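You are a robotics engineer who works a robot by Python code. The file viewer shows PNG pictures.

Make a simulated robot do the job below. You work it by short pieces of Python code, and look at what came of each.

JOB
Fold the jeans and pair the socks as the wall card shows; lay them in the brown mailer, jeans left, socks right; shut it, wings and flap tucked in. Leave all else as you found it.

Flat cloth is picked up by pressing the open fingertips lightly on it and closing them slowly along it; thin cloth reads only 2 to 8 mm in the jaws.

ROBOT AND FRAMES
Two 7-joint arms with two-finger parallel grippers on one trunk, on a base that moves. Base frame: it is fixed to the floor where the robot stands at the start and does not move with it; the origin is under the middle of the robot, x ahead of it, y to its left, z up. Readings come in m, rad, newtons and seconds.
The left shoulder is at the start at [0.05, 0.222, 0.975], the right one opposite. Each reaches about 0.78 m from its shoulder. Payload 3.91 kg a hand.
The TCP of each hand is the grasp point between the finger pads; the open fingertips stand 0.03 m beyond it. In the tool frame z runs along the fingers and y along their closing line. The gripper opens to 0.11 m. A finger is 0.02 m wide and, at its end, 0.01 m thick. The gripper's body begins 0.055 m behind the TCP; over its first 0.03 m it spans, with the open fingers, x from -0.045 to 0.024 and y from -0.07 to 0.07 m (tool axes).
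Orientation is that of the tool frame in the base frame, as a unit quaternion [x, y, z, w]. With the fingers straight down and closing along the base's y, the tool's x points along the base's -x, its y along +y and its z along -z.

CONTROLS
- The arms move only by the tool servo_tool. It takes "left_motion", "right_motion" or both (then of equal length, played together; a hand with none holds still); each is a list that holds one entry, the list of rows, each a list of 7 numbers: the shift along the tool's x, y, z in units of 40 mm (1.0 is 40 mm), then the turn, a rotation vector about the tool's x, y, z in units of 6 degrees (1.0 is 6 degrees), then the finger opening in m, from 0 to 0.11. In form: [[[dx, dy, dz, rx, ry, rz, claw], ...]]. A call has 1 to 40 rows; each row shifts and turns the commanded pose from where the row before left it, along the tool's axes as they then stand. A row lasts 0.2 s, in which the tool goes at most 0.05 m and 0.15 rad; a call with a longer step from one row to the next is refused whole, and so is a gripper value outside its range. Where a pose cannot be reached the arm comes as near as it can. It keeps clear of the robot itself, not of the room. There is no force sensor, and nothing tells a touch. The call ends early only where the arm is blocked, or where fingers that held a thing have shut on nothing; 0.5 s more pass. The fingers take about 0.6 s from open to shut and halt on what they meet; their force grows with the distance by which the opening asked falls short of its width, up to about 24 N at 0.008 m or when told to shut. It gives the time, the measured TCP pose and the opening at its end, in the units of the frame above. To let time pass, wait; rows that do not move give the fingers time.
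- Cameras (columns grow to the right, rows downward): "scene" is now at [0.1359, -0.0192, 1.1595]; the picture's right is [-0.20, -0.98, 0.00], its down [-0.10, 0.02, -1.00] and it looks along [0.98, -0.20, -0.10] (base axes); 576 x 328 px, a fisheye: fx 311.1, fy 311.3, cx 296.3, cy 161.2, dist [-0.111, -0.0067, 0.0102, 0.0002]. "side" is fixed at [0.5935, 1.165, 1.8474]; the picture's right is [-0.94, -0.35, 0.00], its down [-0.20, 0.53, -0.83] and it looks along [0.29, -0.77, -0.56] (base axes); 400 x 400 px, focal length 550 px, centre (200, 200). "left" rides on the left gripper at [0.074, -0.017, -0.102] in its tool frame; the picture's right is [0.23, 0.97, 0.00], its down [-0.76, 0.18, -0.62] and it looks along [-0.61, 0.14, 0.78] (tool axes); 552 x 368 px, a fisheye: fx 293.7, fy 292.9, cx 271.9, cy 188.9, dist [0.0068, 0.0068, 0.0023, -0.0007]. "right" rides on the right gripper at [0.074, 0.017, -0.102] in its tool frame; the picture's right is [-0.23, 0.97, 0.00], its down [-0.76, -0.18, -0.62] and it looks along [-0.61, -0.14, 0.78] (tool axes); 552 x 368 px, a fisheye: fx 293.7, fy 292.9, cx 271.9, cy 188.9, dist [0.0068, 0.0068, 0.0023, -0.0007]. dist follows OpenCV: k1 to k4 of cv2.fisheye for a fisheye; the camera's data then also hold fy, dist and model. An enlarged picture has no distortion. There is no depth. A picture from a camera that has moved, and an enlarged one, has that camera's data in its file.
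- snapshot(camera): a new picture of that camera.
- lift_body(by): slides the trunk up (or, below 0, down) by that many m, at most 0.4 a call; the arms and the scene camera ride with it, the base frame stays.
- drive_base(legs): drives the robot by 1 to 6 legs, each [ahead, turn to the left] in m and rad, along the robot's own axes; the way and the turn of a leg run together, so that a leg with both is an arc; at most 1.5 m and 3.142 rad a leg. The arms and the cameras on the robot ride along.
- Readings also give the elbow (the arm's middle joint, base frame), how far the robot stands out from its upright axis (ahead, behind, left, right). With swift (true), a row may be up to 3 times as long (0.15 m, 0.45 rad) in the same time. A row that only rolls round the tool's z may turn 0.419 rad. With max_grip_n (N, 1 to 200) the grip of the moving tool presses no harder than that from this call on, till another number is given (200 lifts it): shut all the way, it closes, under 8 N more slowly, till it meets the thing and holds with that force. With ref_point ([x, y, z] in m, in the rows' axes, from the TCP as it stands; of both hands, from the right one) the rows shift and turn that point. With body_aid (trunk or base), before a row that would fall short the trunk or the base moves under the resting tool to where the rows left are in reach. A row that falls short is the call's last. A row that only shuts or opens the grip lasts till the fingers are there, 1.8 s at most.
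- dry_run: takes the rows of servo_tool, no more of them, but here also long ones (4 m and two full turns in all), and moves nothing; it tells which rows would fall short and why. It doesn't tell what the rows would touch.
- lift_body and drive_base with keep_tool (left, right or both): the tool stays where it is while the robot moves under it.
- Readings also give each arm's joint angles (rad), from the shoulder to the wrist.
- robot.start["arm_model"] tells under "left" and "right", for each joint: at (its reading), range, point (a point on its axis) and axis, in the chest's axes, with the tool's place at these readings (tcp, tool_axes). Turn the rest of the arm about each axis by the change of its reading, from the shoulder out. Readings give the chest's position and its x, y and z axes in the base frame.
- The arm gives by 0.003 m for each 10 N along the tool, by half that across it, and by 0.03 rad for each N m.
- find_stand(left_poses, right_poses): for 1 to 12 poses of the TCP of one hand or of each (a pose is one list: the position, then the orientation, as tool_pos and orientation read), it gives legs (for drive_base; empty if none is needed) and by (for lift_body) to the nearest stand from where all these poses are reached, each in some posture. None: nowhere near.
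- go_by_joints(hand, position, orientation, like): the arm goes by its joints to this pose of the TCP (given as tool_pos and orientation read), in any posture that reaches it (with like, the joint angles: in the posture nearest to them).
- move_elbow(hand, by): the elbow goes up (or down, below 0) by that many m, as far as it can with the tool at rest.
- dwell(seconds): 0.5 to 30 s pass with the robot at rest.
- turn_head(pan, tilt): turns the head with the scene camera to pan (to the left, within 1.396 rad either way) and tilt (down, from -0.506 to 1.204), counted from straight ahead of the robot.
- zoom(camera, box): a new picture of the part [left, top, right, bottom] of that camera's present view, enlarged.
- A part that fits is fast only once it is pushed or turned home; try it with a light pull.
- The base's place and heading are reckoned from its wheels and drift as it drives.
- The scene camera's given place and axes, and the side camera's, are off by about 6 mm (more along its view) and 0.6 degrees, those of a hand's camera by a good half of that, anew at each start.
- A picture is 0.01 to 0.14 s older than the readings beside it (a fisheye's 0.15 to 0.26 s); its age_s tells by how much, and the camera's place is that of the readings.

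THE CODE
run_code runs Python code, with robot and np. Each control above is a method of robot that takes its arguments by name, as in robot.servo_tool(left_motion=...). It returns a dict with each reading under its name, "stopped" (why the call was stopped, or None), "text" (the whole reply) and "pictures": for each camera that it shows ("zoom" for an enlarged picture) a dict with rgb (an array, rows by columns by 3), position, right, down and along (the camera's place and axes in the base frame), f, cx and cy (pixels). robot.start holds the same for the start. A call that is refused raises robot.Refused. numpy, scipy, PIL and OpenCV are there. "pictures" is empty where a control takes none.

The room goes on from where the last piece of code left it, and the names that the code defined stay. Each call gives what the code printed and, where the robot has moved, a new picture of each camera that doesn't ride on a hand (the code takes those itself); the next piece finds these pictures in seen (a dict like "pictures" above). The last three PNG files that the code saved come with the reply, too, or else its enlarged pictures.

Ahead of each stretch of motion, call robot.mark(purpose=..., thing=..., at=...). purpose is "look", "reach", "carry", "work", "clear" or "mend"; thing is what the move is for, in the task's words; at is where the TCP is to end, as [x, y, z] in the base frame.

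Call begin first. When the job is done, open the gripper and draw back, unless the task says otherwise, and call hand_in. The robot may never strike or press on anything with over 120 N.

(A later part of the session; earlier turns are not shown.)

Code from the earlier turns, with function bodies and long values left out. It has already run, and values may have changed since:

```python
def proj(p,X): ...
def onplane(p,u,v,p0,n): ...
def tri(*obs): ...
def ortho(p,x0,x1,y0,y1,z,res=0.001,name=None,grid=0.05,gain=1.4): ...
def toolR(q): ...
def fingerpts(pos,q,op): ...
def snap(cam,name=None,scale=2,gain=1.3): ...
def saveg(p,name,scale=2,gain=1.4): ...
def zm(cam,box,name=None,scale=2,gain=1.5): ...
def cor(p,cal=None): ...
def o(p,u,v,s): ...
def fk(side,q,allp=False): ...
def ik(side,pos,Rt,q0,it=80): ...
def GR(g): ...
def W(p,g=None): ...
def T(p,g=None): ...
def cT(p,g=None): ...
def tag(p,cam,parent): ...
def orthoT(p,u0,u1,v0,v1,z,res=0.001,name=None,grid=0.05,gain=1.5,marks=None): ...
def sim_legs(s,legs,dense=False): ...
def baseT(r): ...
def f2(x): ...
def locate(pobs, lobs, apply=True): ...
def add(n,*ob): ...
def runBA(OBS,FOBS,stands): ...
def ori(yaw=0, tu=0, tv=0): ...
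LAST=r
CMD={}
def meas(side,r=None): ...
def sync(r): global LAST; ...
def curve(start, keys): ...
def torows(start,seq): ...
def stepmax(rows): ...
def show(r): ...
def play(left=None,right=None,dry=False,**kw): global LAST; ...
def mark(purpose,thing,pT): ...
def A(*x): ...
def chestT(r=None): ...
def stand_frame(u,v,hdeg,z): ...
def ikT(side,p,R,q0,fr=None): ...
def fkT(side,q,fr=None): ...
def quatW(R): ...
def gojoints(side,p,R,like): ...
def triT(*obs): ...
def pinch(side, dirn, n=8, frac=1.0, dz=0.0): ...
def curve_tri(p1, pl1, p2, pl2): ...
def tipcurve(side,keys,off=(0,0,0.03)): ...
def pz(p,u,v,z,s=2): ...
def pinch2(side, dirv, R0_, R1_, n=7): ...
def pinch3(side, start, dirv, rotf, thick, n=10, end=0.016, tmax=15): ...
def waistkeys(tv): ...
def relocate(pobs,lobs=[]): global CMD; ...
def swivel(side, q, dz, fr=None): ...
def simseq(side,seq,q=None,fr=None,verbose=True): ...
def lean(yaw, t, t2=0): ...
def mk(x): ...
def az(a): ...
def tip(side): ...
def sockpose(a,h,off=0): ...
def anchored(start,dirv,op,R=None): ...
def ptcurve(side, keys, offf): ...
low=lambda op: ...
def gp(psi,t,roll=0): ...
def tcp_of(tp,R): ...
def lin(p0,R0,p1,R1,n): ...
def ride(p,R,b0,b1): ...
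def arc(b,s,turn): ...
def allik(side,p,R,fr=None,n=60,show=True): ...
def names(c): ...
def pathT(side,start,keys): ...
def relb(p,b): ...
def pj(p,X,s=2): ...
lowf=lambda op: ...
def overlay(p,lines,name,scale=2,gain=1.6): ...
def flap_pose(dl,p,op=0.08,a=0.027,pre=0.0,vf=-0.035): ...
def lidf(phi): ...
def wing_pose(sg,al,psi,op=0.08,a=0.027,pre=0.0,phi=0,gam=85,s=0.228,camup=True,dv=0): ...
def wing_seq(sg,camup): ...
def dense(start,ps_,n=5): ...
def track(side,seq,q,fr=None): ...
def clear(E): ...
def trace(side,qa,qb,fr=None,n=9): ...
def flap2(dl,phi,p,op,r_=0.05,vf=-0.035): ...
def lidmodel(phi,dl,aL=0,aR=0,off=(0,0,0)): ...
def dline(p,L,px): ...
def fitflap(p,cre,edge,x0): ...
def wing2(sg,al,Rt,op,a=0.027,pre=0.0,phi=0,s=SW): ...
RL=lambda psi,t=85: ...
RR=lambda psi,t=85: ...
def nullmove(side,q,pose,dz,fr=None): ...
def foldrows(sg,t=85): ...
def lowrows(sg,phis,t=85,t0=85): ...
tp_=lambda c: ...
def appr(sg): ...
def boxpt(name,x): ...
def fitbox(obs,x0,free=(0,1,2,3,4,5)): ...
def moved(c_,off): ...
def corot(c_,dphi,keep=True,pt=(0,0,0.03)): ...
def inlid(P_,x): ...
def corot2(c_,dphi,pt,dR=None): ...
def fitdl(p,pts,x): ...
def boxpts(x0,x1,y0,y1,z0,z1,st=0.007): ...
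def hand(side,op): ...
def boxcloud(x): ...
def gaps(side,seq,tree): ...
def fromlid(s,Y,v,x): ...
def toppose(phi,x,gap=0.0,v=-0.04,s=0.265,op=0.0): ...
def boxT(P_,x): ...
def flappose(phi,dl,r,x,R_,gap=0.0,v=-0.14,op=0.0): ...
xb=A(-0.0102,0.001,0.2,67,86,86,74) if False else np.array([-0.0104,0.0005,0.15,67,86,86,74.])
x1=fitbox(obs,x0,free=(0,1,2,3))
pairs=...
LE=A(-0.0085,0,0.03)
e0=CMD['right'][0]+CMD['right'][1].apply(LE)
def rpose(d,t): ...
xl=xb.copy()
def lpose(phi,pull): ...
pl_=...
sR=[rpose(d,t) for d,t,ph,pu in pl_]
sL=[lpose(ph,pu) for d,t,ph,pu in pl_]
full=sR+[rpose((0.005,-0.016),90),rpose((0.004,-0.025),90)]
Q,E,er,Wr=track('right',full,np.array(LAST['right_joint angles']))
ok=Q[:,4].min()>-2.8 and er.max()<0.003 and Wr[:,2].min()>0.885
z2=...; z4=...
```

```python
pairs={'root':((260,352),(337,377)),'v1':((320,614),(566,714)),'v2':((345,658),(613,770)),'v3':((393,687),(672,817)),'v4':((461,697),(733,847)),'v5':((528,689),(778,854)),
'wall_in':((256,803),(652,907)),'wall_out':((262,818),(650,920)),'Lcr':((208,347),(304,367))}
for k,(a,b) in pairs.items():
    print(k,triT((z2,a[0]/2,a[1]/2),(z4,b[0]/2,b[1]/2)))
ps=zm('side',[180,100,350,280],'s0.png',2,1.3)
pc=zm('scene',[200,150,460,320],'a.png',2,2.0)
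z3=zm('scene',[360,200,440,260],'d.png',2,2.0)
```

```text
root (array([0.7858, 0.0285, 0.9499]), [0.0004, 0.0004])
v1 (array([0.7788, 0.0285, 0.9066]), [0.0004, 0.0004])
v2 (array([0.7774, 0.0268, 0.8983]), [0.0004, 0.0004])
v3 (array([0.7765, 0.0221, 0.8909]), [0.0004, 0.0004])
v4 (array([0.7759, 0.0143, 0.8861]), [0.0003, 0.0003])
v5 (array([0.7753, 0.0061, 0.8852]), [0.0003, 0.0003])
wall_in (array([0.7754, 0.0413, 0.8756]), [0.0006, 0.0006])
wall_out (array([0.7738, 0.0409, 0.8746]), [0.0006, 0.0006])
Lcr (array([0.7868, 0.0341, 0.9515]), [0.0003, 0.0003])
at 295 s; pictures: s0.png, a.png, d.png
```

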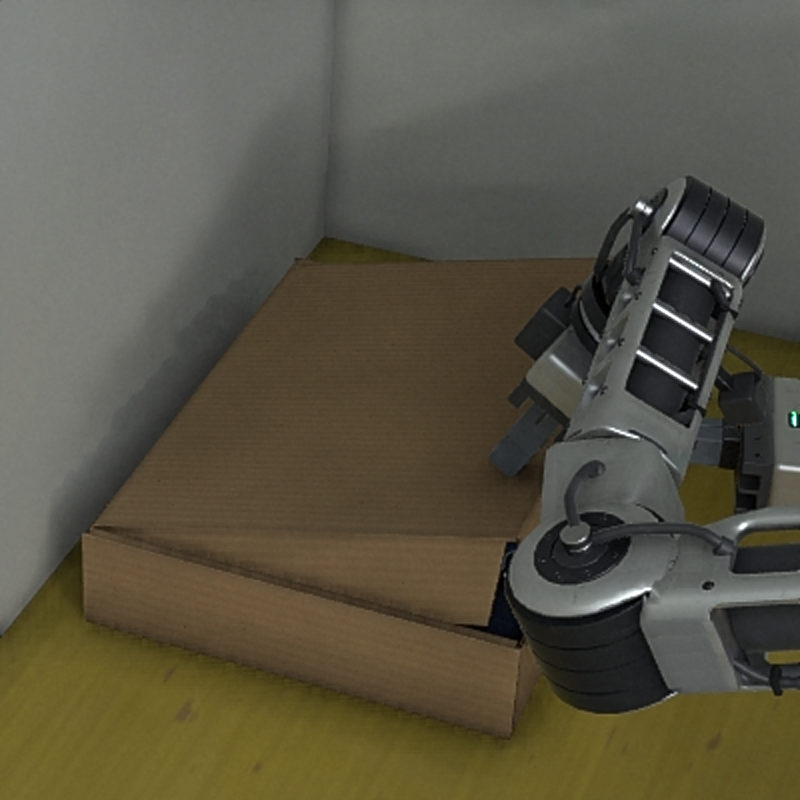

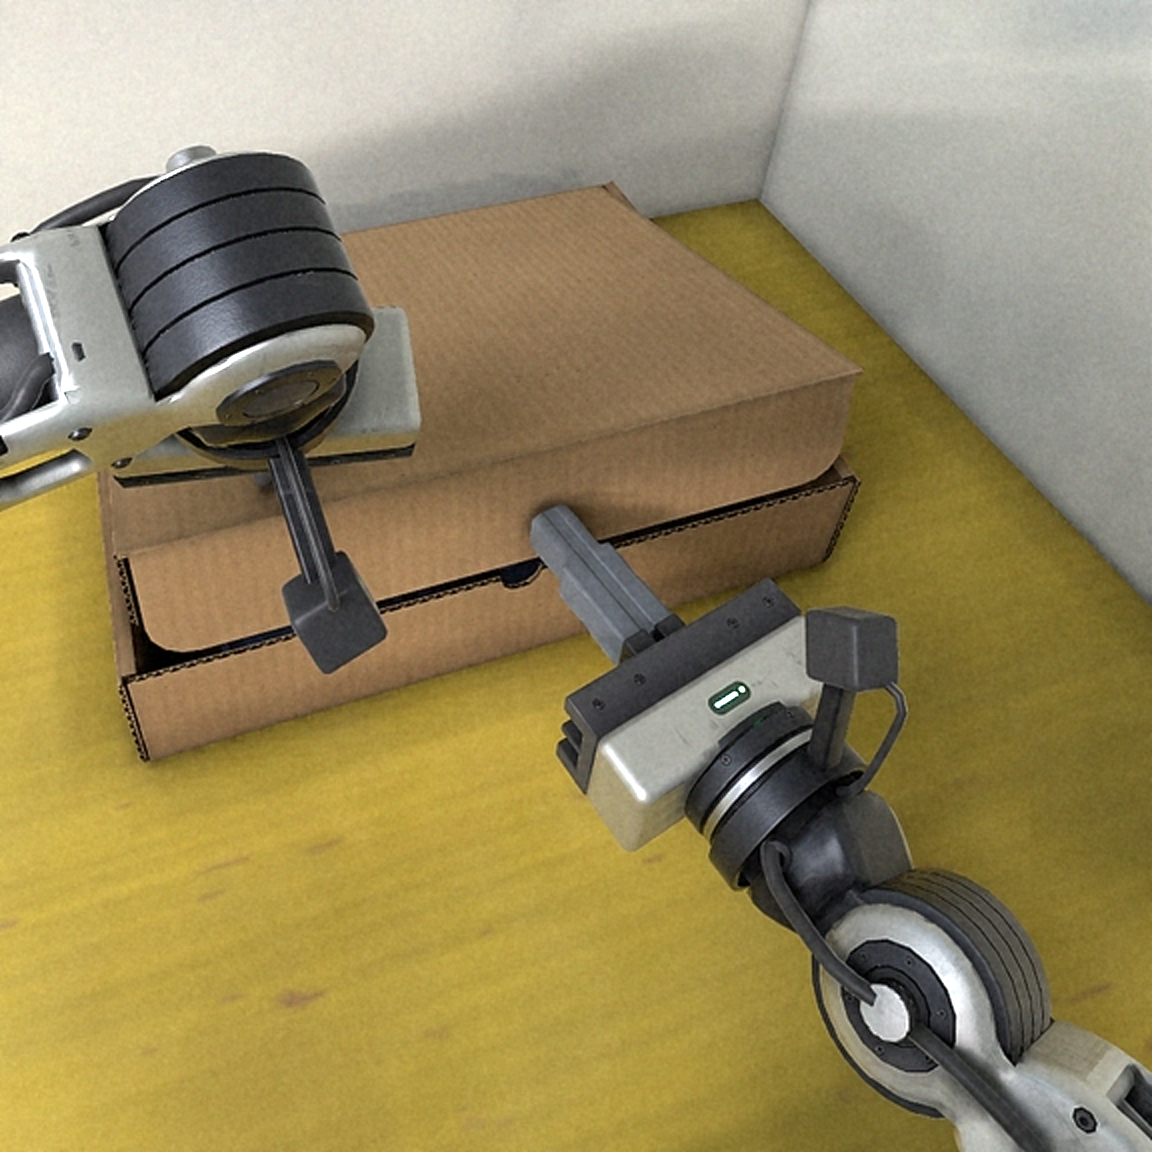

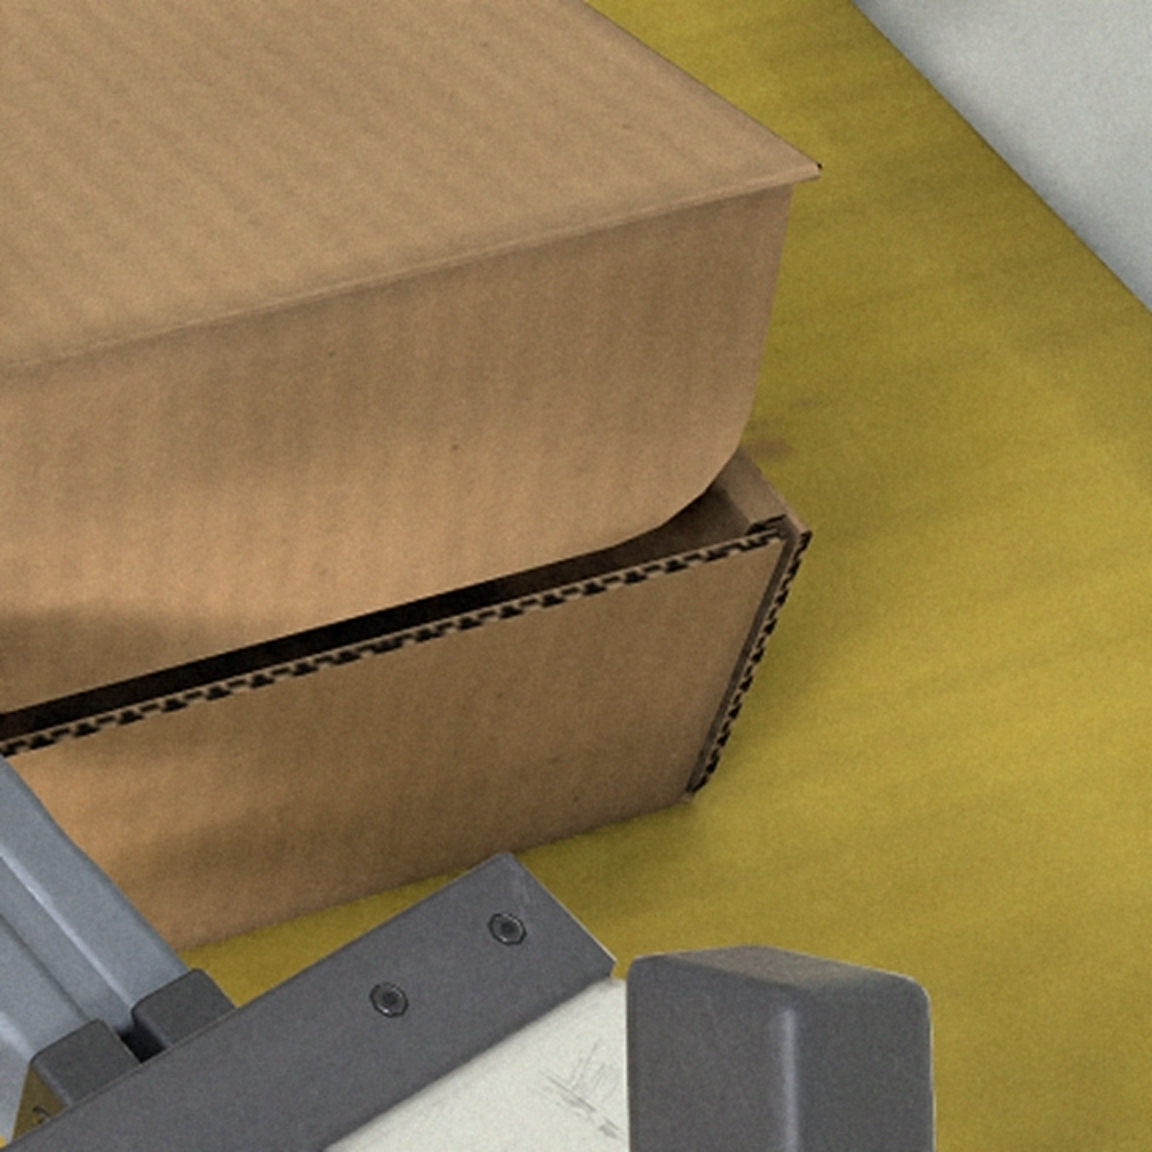

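```python
pl_=[((0.006,-0.006),90,76.0,0.003),((0.0065,-0.006),90,76.5,0.0045),((0.0085,-0.0065),90,76.8,0.0058),((0.0105,-0.007),90,76.9,0.0065)]
sR=[rpose(d,t) for d,t,ph,pu in pl_]; sL=[lpose(ph,pu) for d,t,ph,pu in pl_]
print([tp_(c).round(4) for c in sL])
mark('work','mailer flap',sR[-1][0])
r=play(sL,sR)
z2=zm('scene',[210,230,290,300],'c.png',2,2.0)
z4=zm('right',[20,95,130,205],'e.png',2,2.2)
z3=zm('scene',[360,200,440,260],'d.png',2,2.0)
```

```text
[array([ 0.8163, -0.041 ,  0.9468]), array([ 0.8142, -0.041 ,  0.9445]), array([ 0.8126, -0.041 ,  0.9432]), array([ 0.8118, -0.041 ,  0.9427])]
t 296.0 stopped: None chest z 1.2029
left pos [ 0.7998 -0.04    0.9713] err mm [ 2.  -1.   2.1] rot err [-0.1 -0.3 -0. ] open 0.0 q [1.175, 0.115, -1.381, 1.73, 0.71, -1.655, 1.326] elbow [0.682 0.256 1.091]
right pos [ 0.7563 -0.1725  0.9083] err mm [-1.9  0.   0.4] rot err [ 0.2  0.6 -0.1] open 0.0 q [-0.48, 0.304, -0.145, 2.058, -2.258, -0.042, -0.681] elbow [ 0.295 -0.291  0.941]
at 296 s; pictures: scene, side, c.png, e.png, d.png
```

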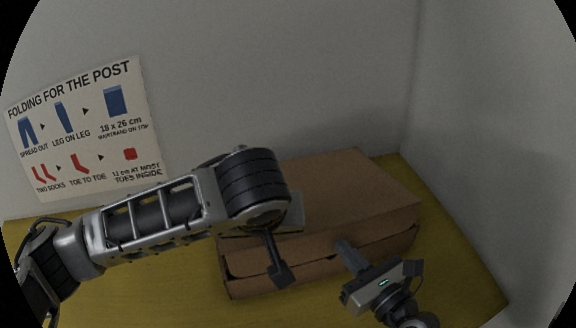

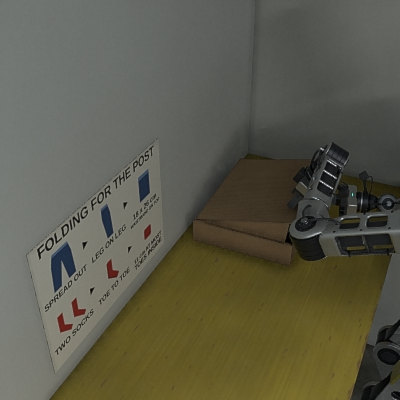

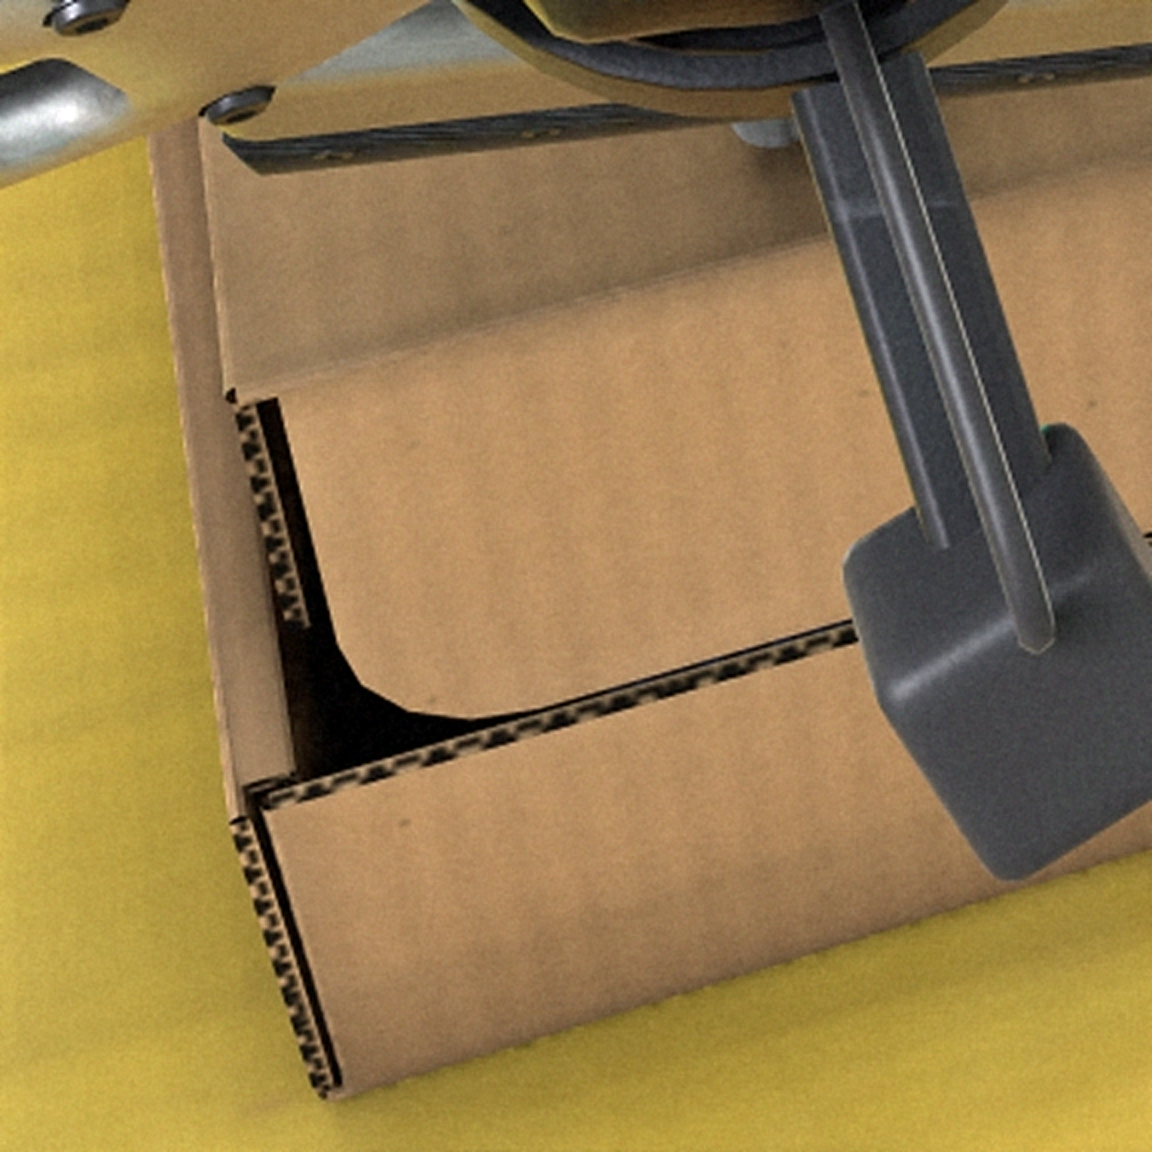

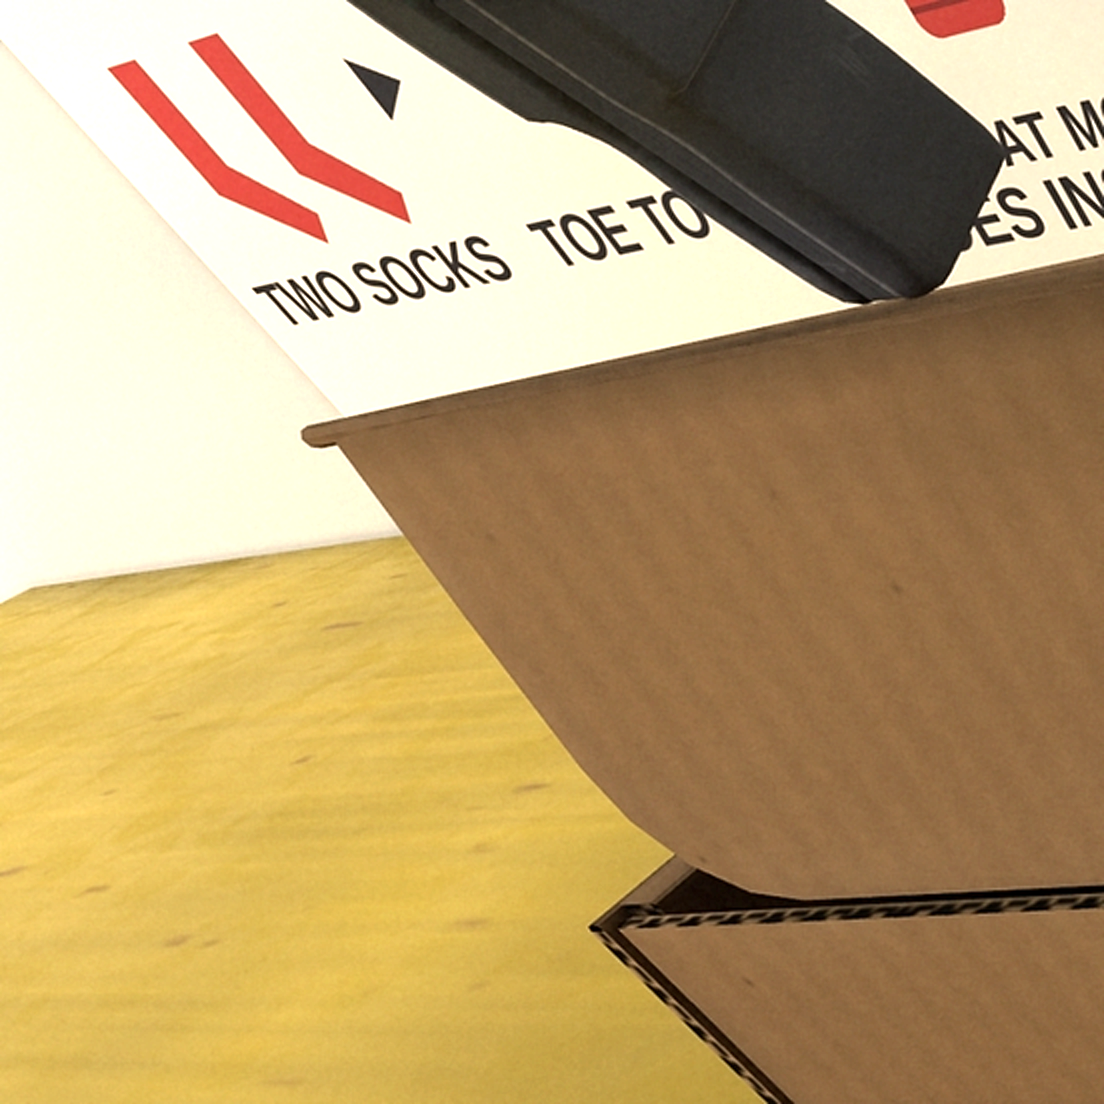

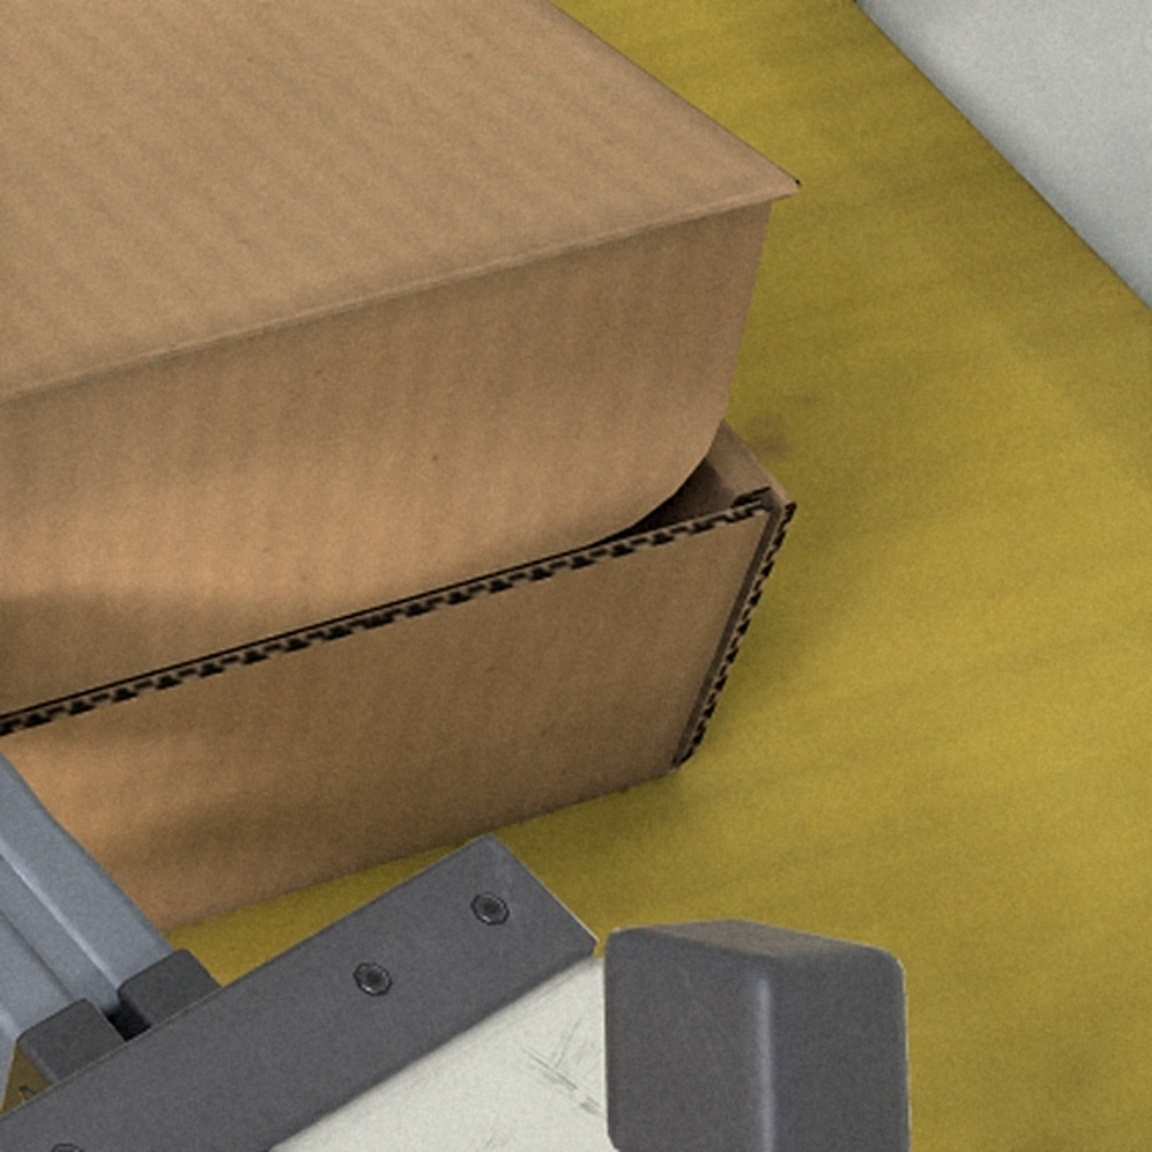

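```python
pairs={'root':((277,399),(337,444)),'v1':((336,642),(580,768)),'v2':((360,683),(630,819)),'v3':((406,711),(690,864)),'v4':((474,720),(752,892)),'v5':((542,712),(803,900)),
'wall_in':((263,798),(625,917)),'wall_out':((269,813),(622,930)),'Lcr':((226,395),(302,434))}
for k,(a,b) in pairs.items():
    print(k,triT((z2,a[0]/2,a[1]/2),(z4,b[0]/2,b[1]/2)))
pr=snap('right','r0.png',2,1.5)
z5=zm('right',[340,140,460,210],'b.png',2,2.2)
ps=zm('side',[180,100,350,280],'s0.png',2,1.3)
x1=fitbox([(z2,'FLtop',231,820),(z2,'FLbot',325,1097),(z3,'FRtop',796,506),(z3,'FRbot',678,770),(z4,'FLtop',590,928),(z4,'Lcr',302,434),(z2,'Lcr',226,395),(z3,'Rcr',800,185)],x1,free=(0,1,2,3))
```

```text
root (array([0.7839, 0.0275, 0.9428]), [0.0006, 0.0006])
v1 (array([0.7787, 0.0275, 0.8994]), [0.0004, 0.0004])
v2 (array([0.7778, 0.0257, 0.8912]), [0.0005, 0.0005])
v3 (array([0.7772, 0.0211, 0.8838]), [0.0005, 0.0005])
v4 (array([0.7767, 0.0133, 0.8791]), [0.0006, 0.0006])
v5 (array([0.7765, 0.0048, 0.8776]), [0.0007, 0.0007])
wall_in (array([0.7752, 0.0402, 0.8761]), [0.0006, 0.0006])
wall_out (array([0.7735, 0.0397, 0.8752]), [0.0006, 0.0006])
Lcr (array([0.7847, 0.0331, 0.9444]), [0.0005, 0.0005])
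[ 0.0005  0.0045  2.102  76.6574 86.     86.     74.    ] res mm [-0.5  0.6  0.   1.3  0.4  0.6  3.1  0.  -0.   1.5  1.6 -0.1 -0.3 -1.4
 -3.8 -0.4]
at 296 s; pictures: r0.png, b.png, s0.png
```

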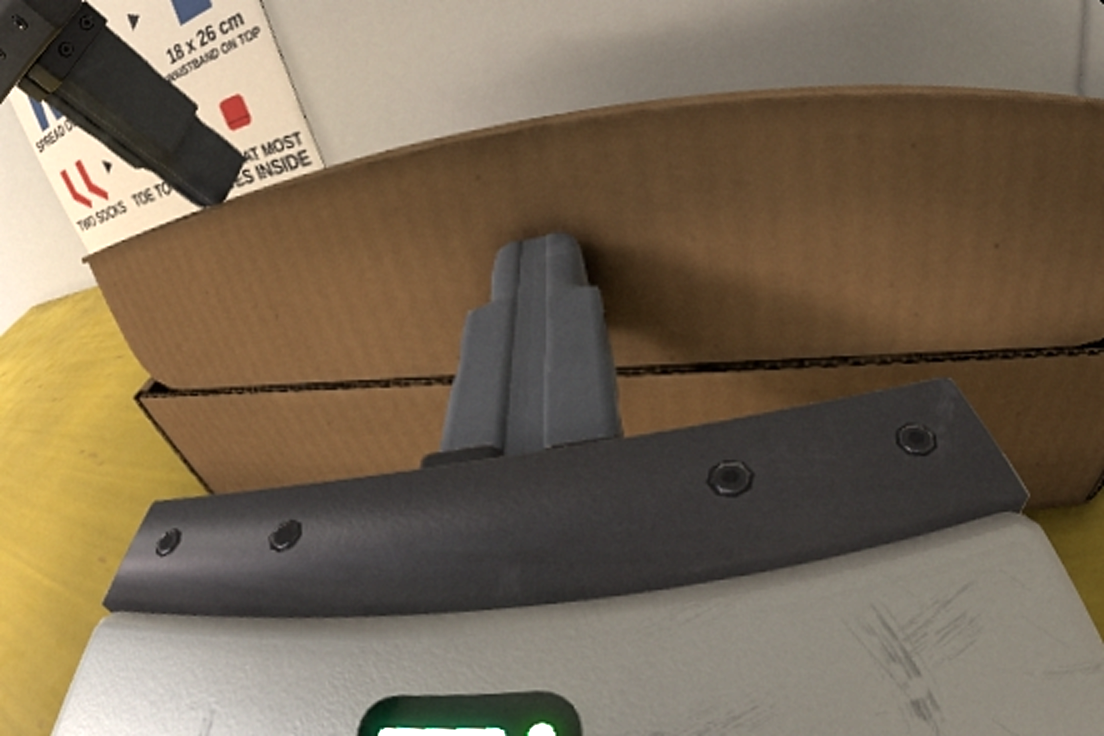

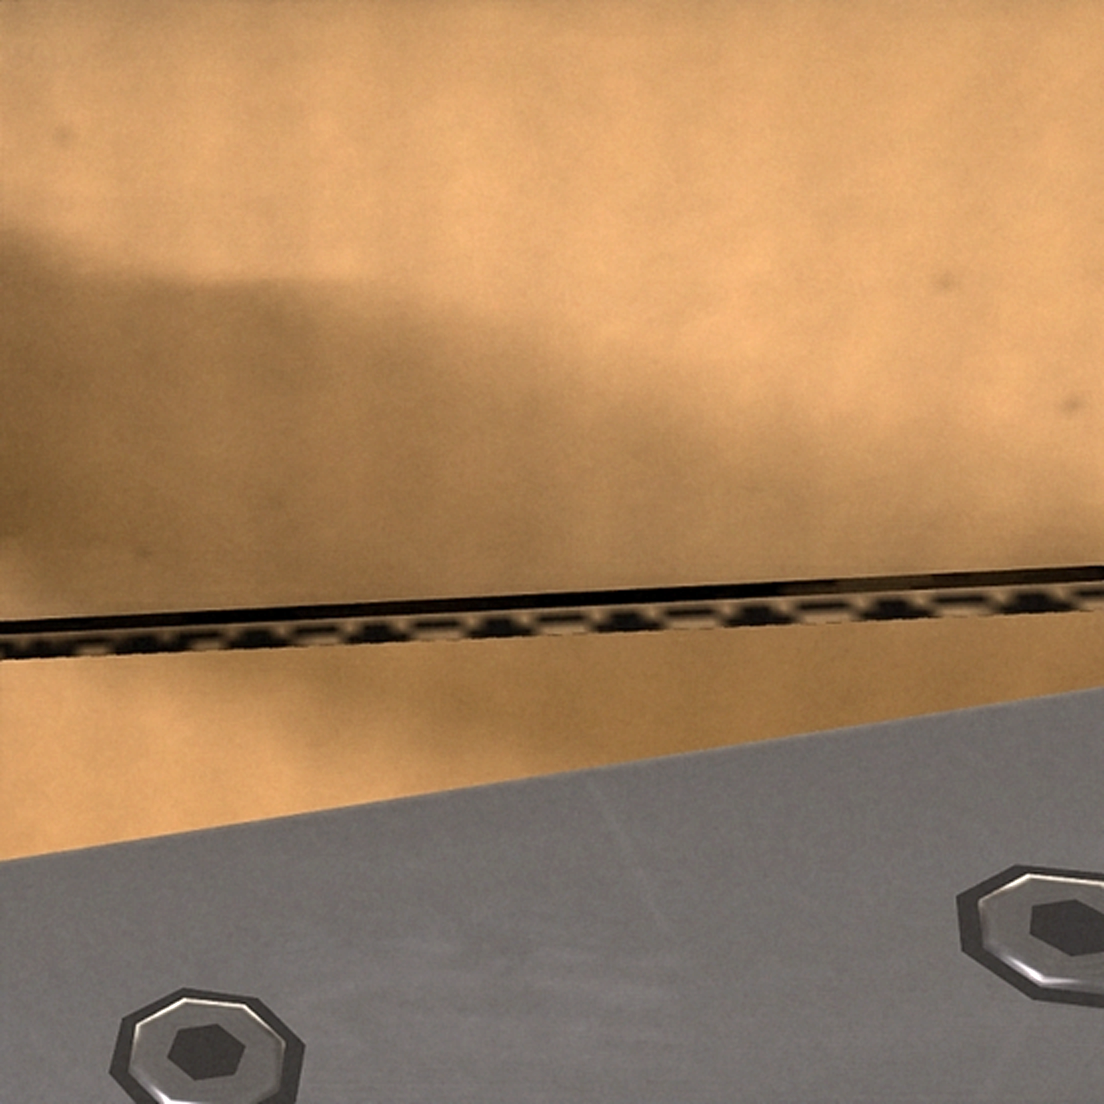

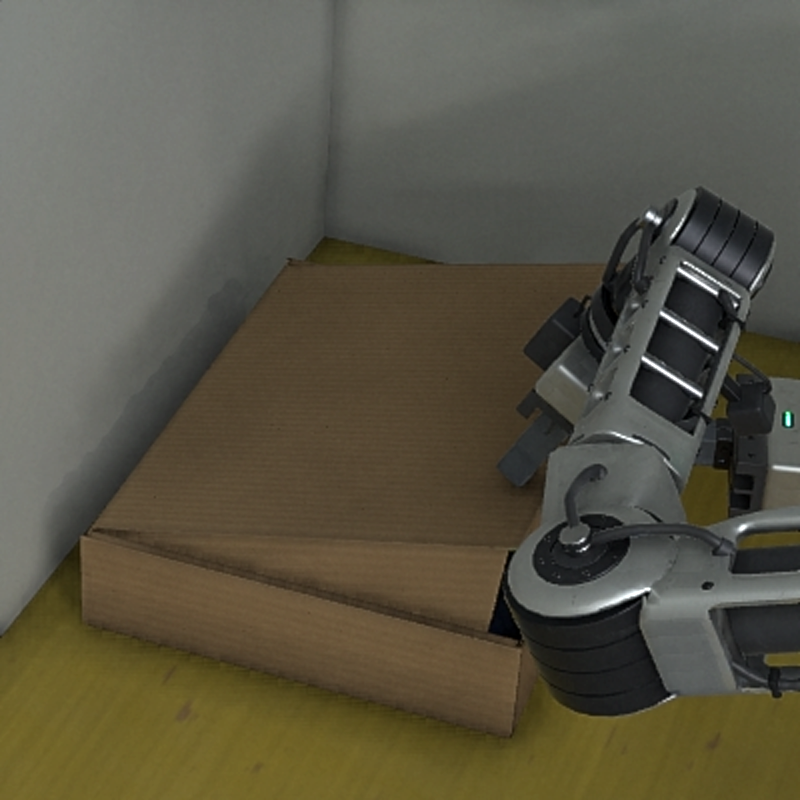

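```python
pl_=[((0.0118,-0.0072),90,77.2,0.0066),((0.013,-0.008),90,77.7,0.0066),((0.0138,-0.010),90,78.3,0.0064),((0.0142,-0.012),90,78.8,0.006)]
sR=[rpose(d,t) for d,t,ph,pu in pl_]; sL=[lpose(ph,pu) for d,t,ph,pu in pl_]
print([tp_(c).round(4) for c in sL])
mark('work','mailer flap',sR[-1][0])
r=play(sL,sR)
z2=zm('scene',[210,230,290,300],'c.png',2,2.0)
z4=zm('right',[20,95,130,205],'e.png',2,2.2)
z3=zm('scene',[360,200,440,260],'d.png',2,2.0)
```

```text
[array([ 0.8114, -0.041 ,  0.9414]), array([ 0.8108, -0.041 ,  0.9391]), array([ 0.8105, -0.041 ,  0.9364]), array([ 0.8104, -0.041 ,  0.9341])]
t 297.0 stopped: None chest z 1.2032
left pos [ 0.7987 -0.0402  0.9699] err mm [ 2.3 -1.1  9.3] rot err [-0.3 -0.9  0. ] open 0.0 q [1.168, 0.117, -1.386, 1.731, 0.695, -1.649, 1.332] elbow [0.681 0.257 1.09 ]
right pos [ 0.7594 -0.1724  0.9075] err mm [-2.5  0.1  4.6] rot err [ 0.3 -0.  -0.2] open 0.0 q [-0.461, 0.314, -0.157, 2.039, -2.255, -0.061, -0.677] elbow [ 0.3   -0.294  0.94 ]
at 297 s; pictures: scene, side, c.png, e.png, d.png
```

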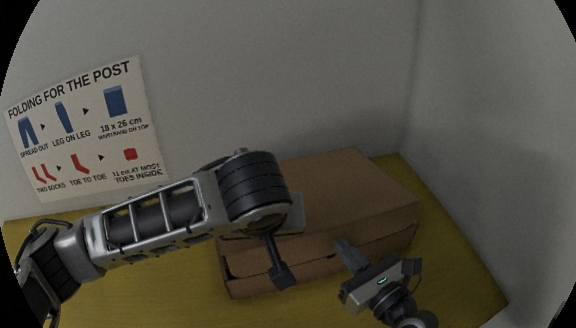

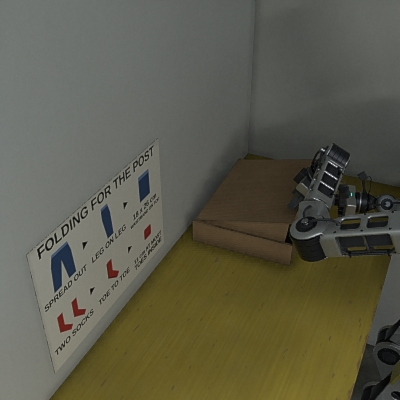

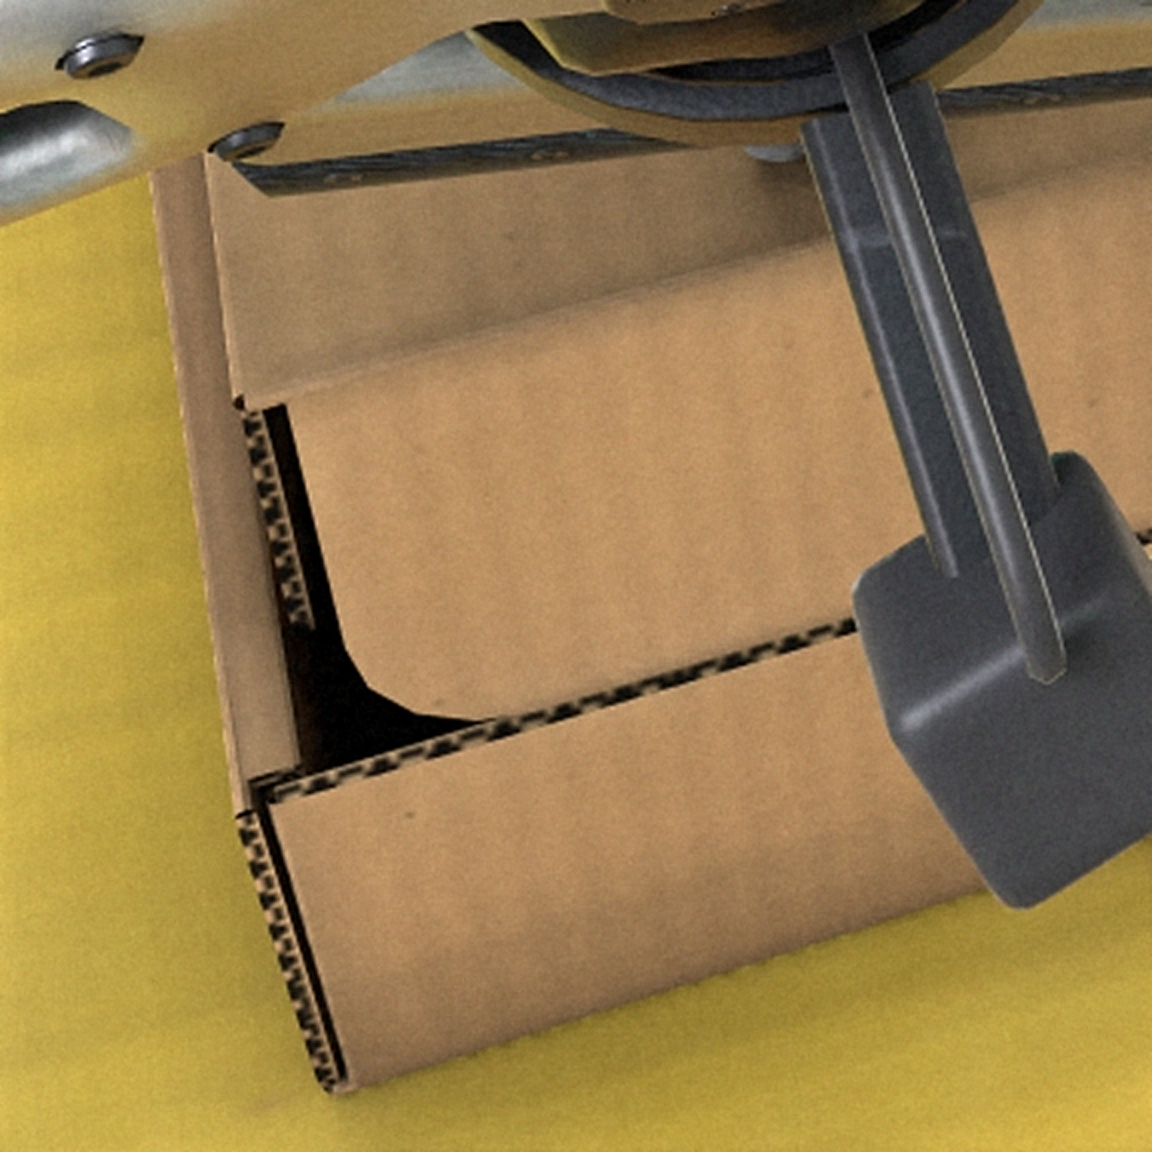

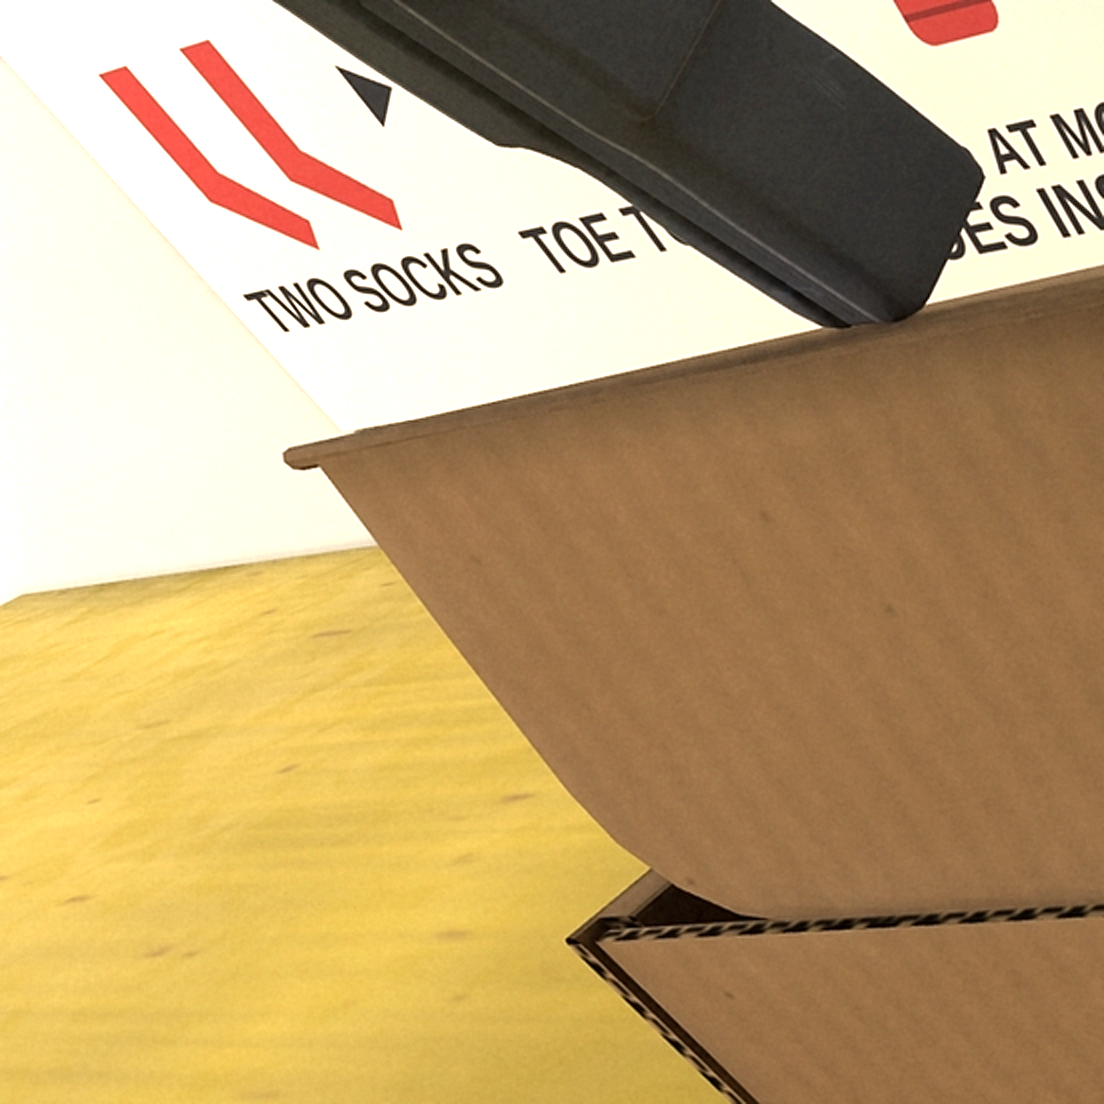

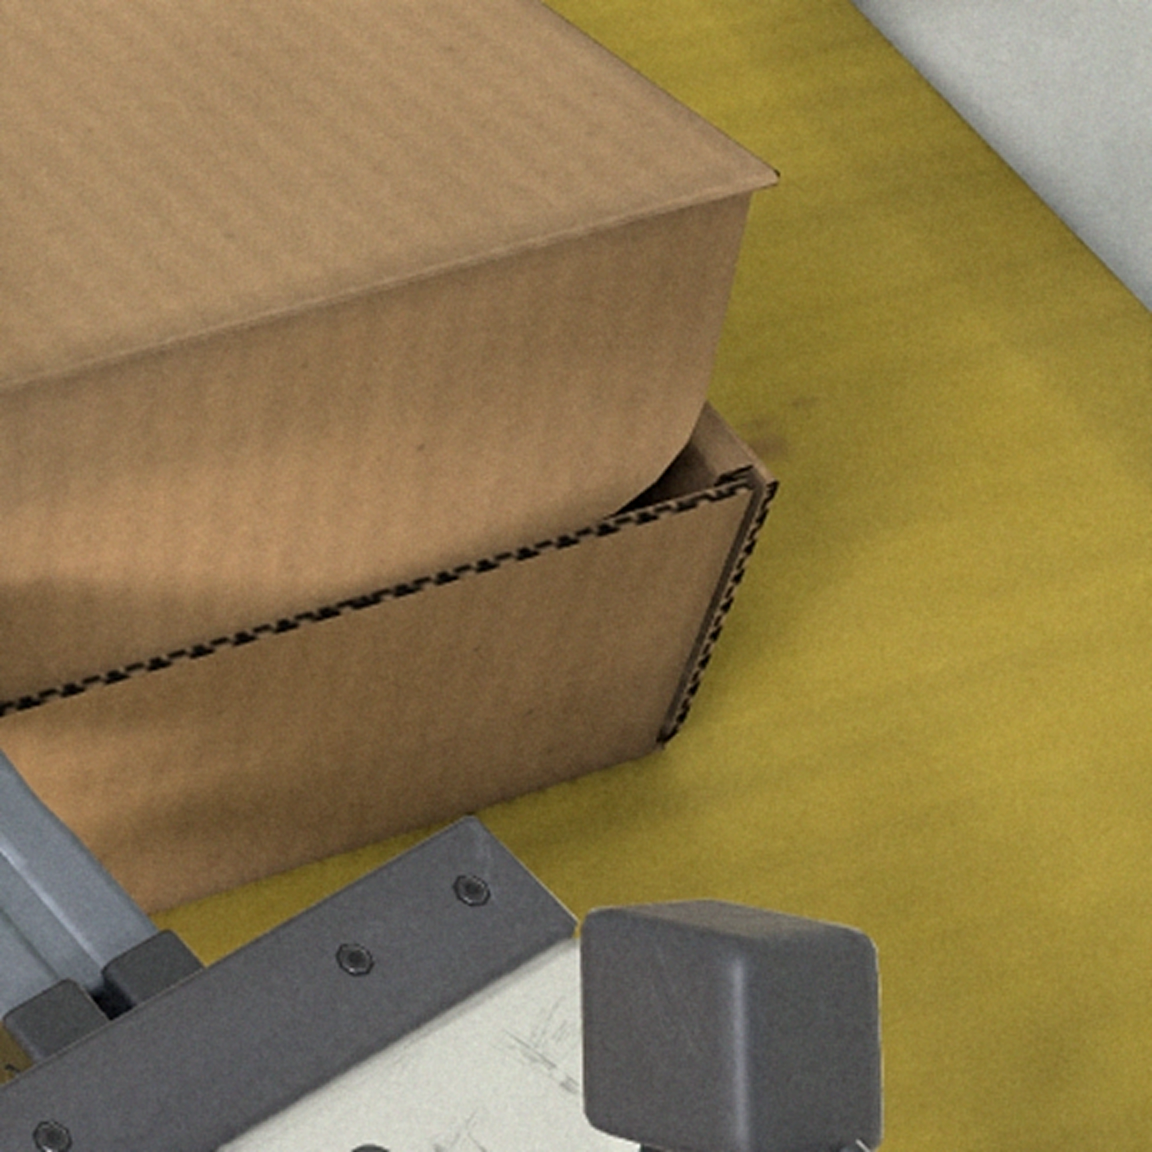

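```python
z5=zm('right',[320,150,420,210],'b.png',2,2.2)
z6=zm('right',[60,160,160,220],'c.png',2,2.2)
ps=zm('side',[190,180,310,270],'s0.png',2,1.5)
```

```text
at 297 s; pictures: b.png, c.png, s0.png
```

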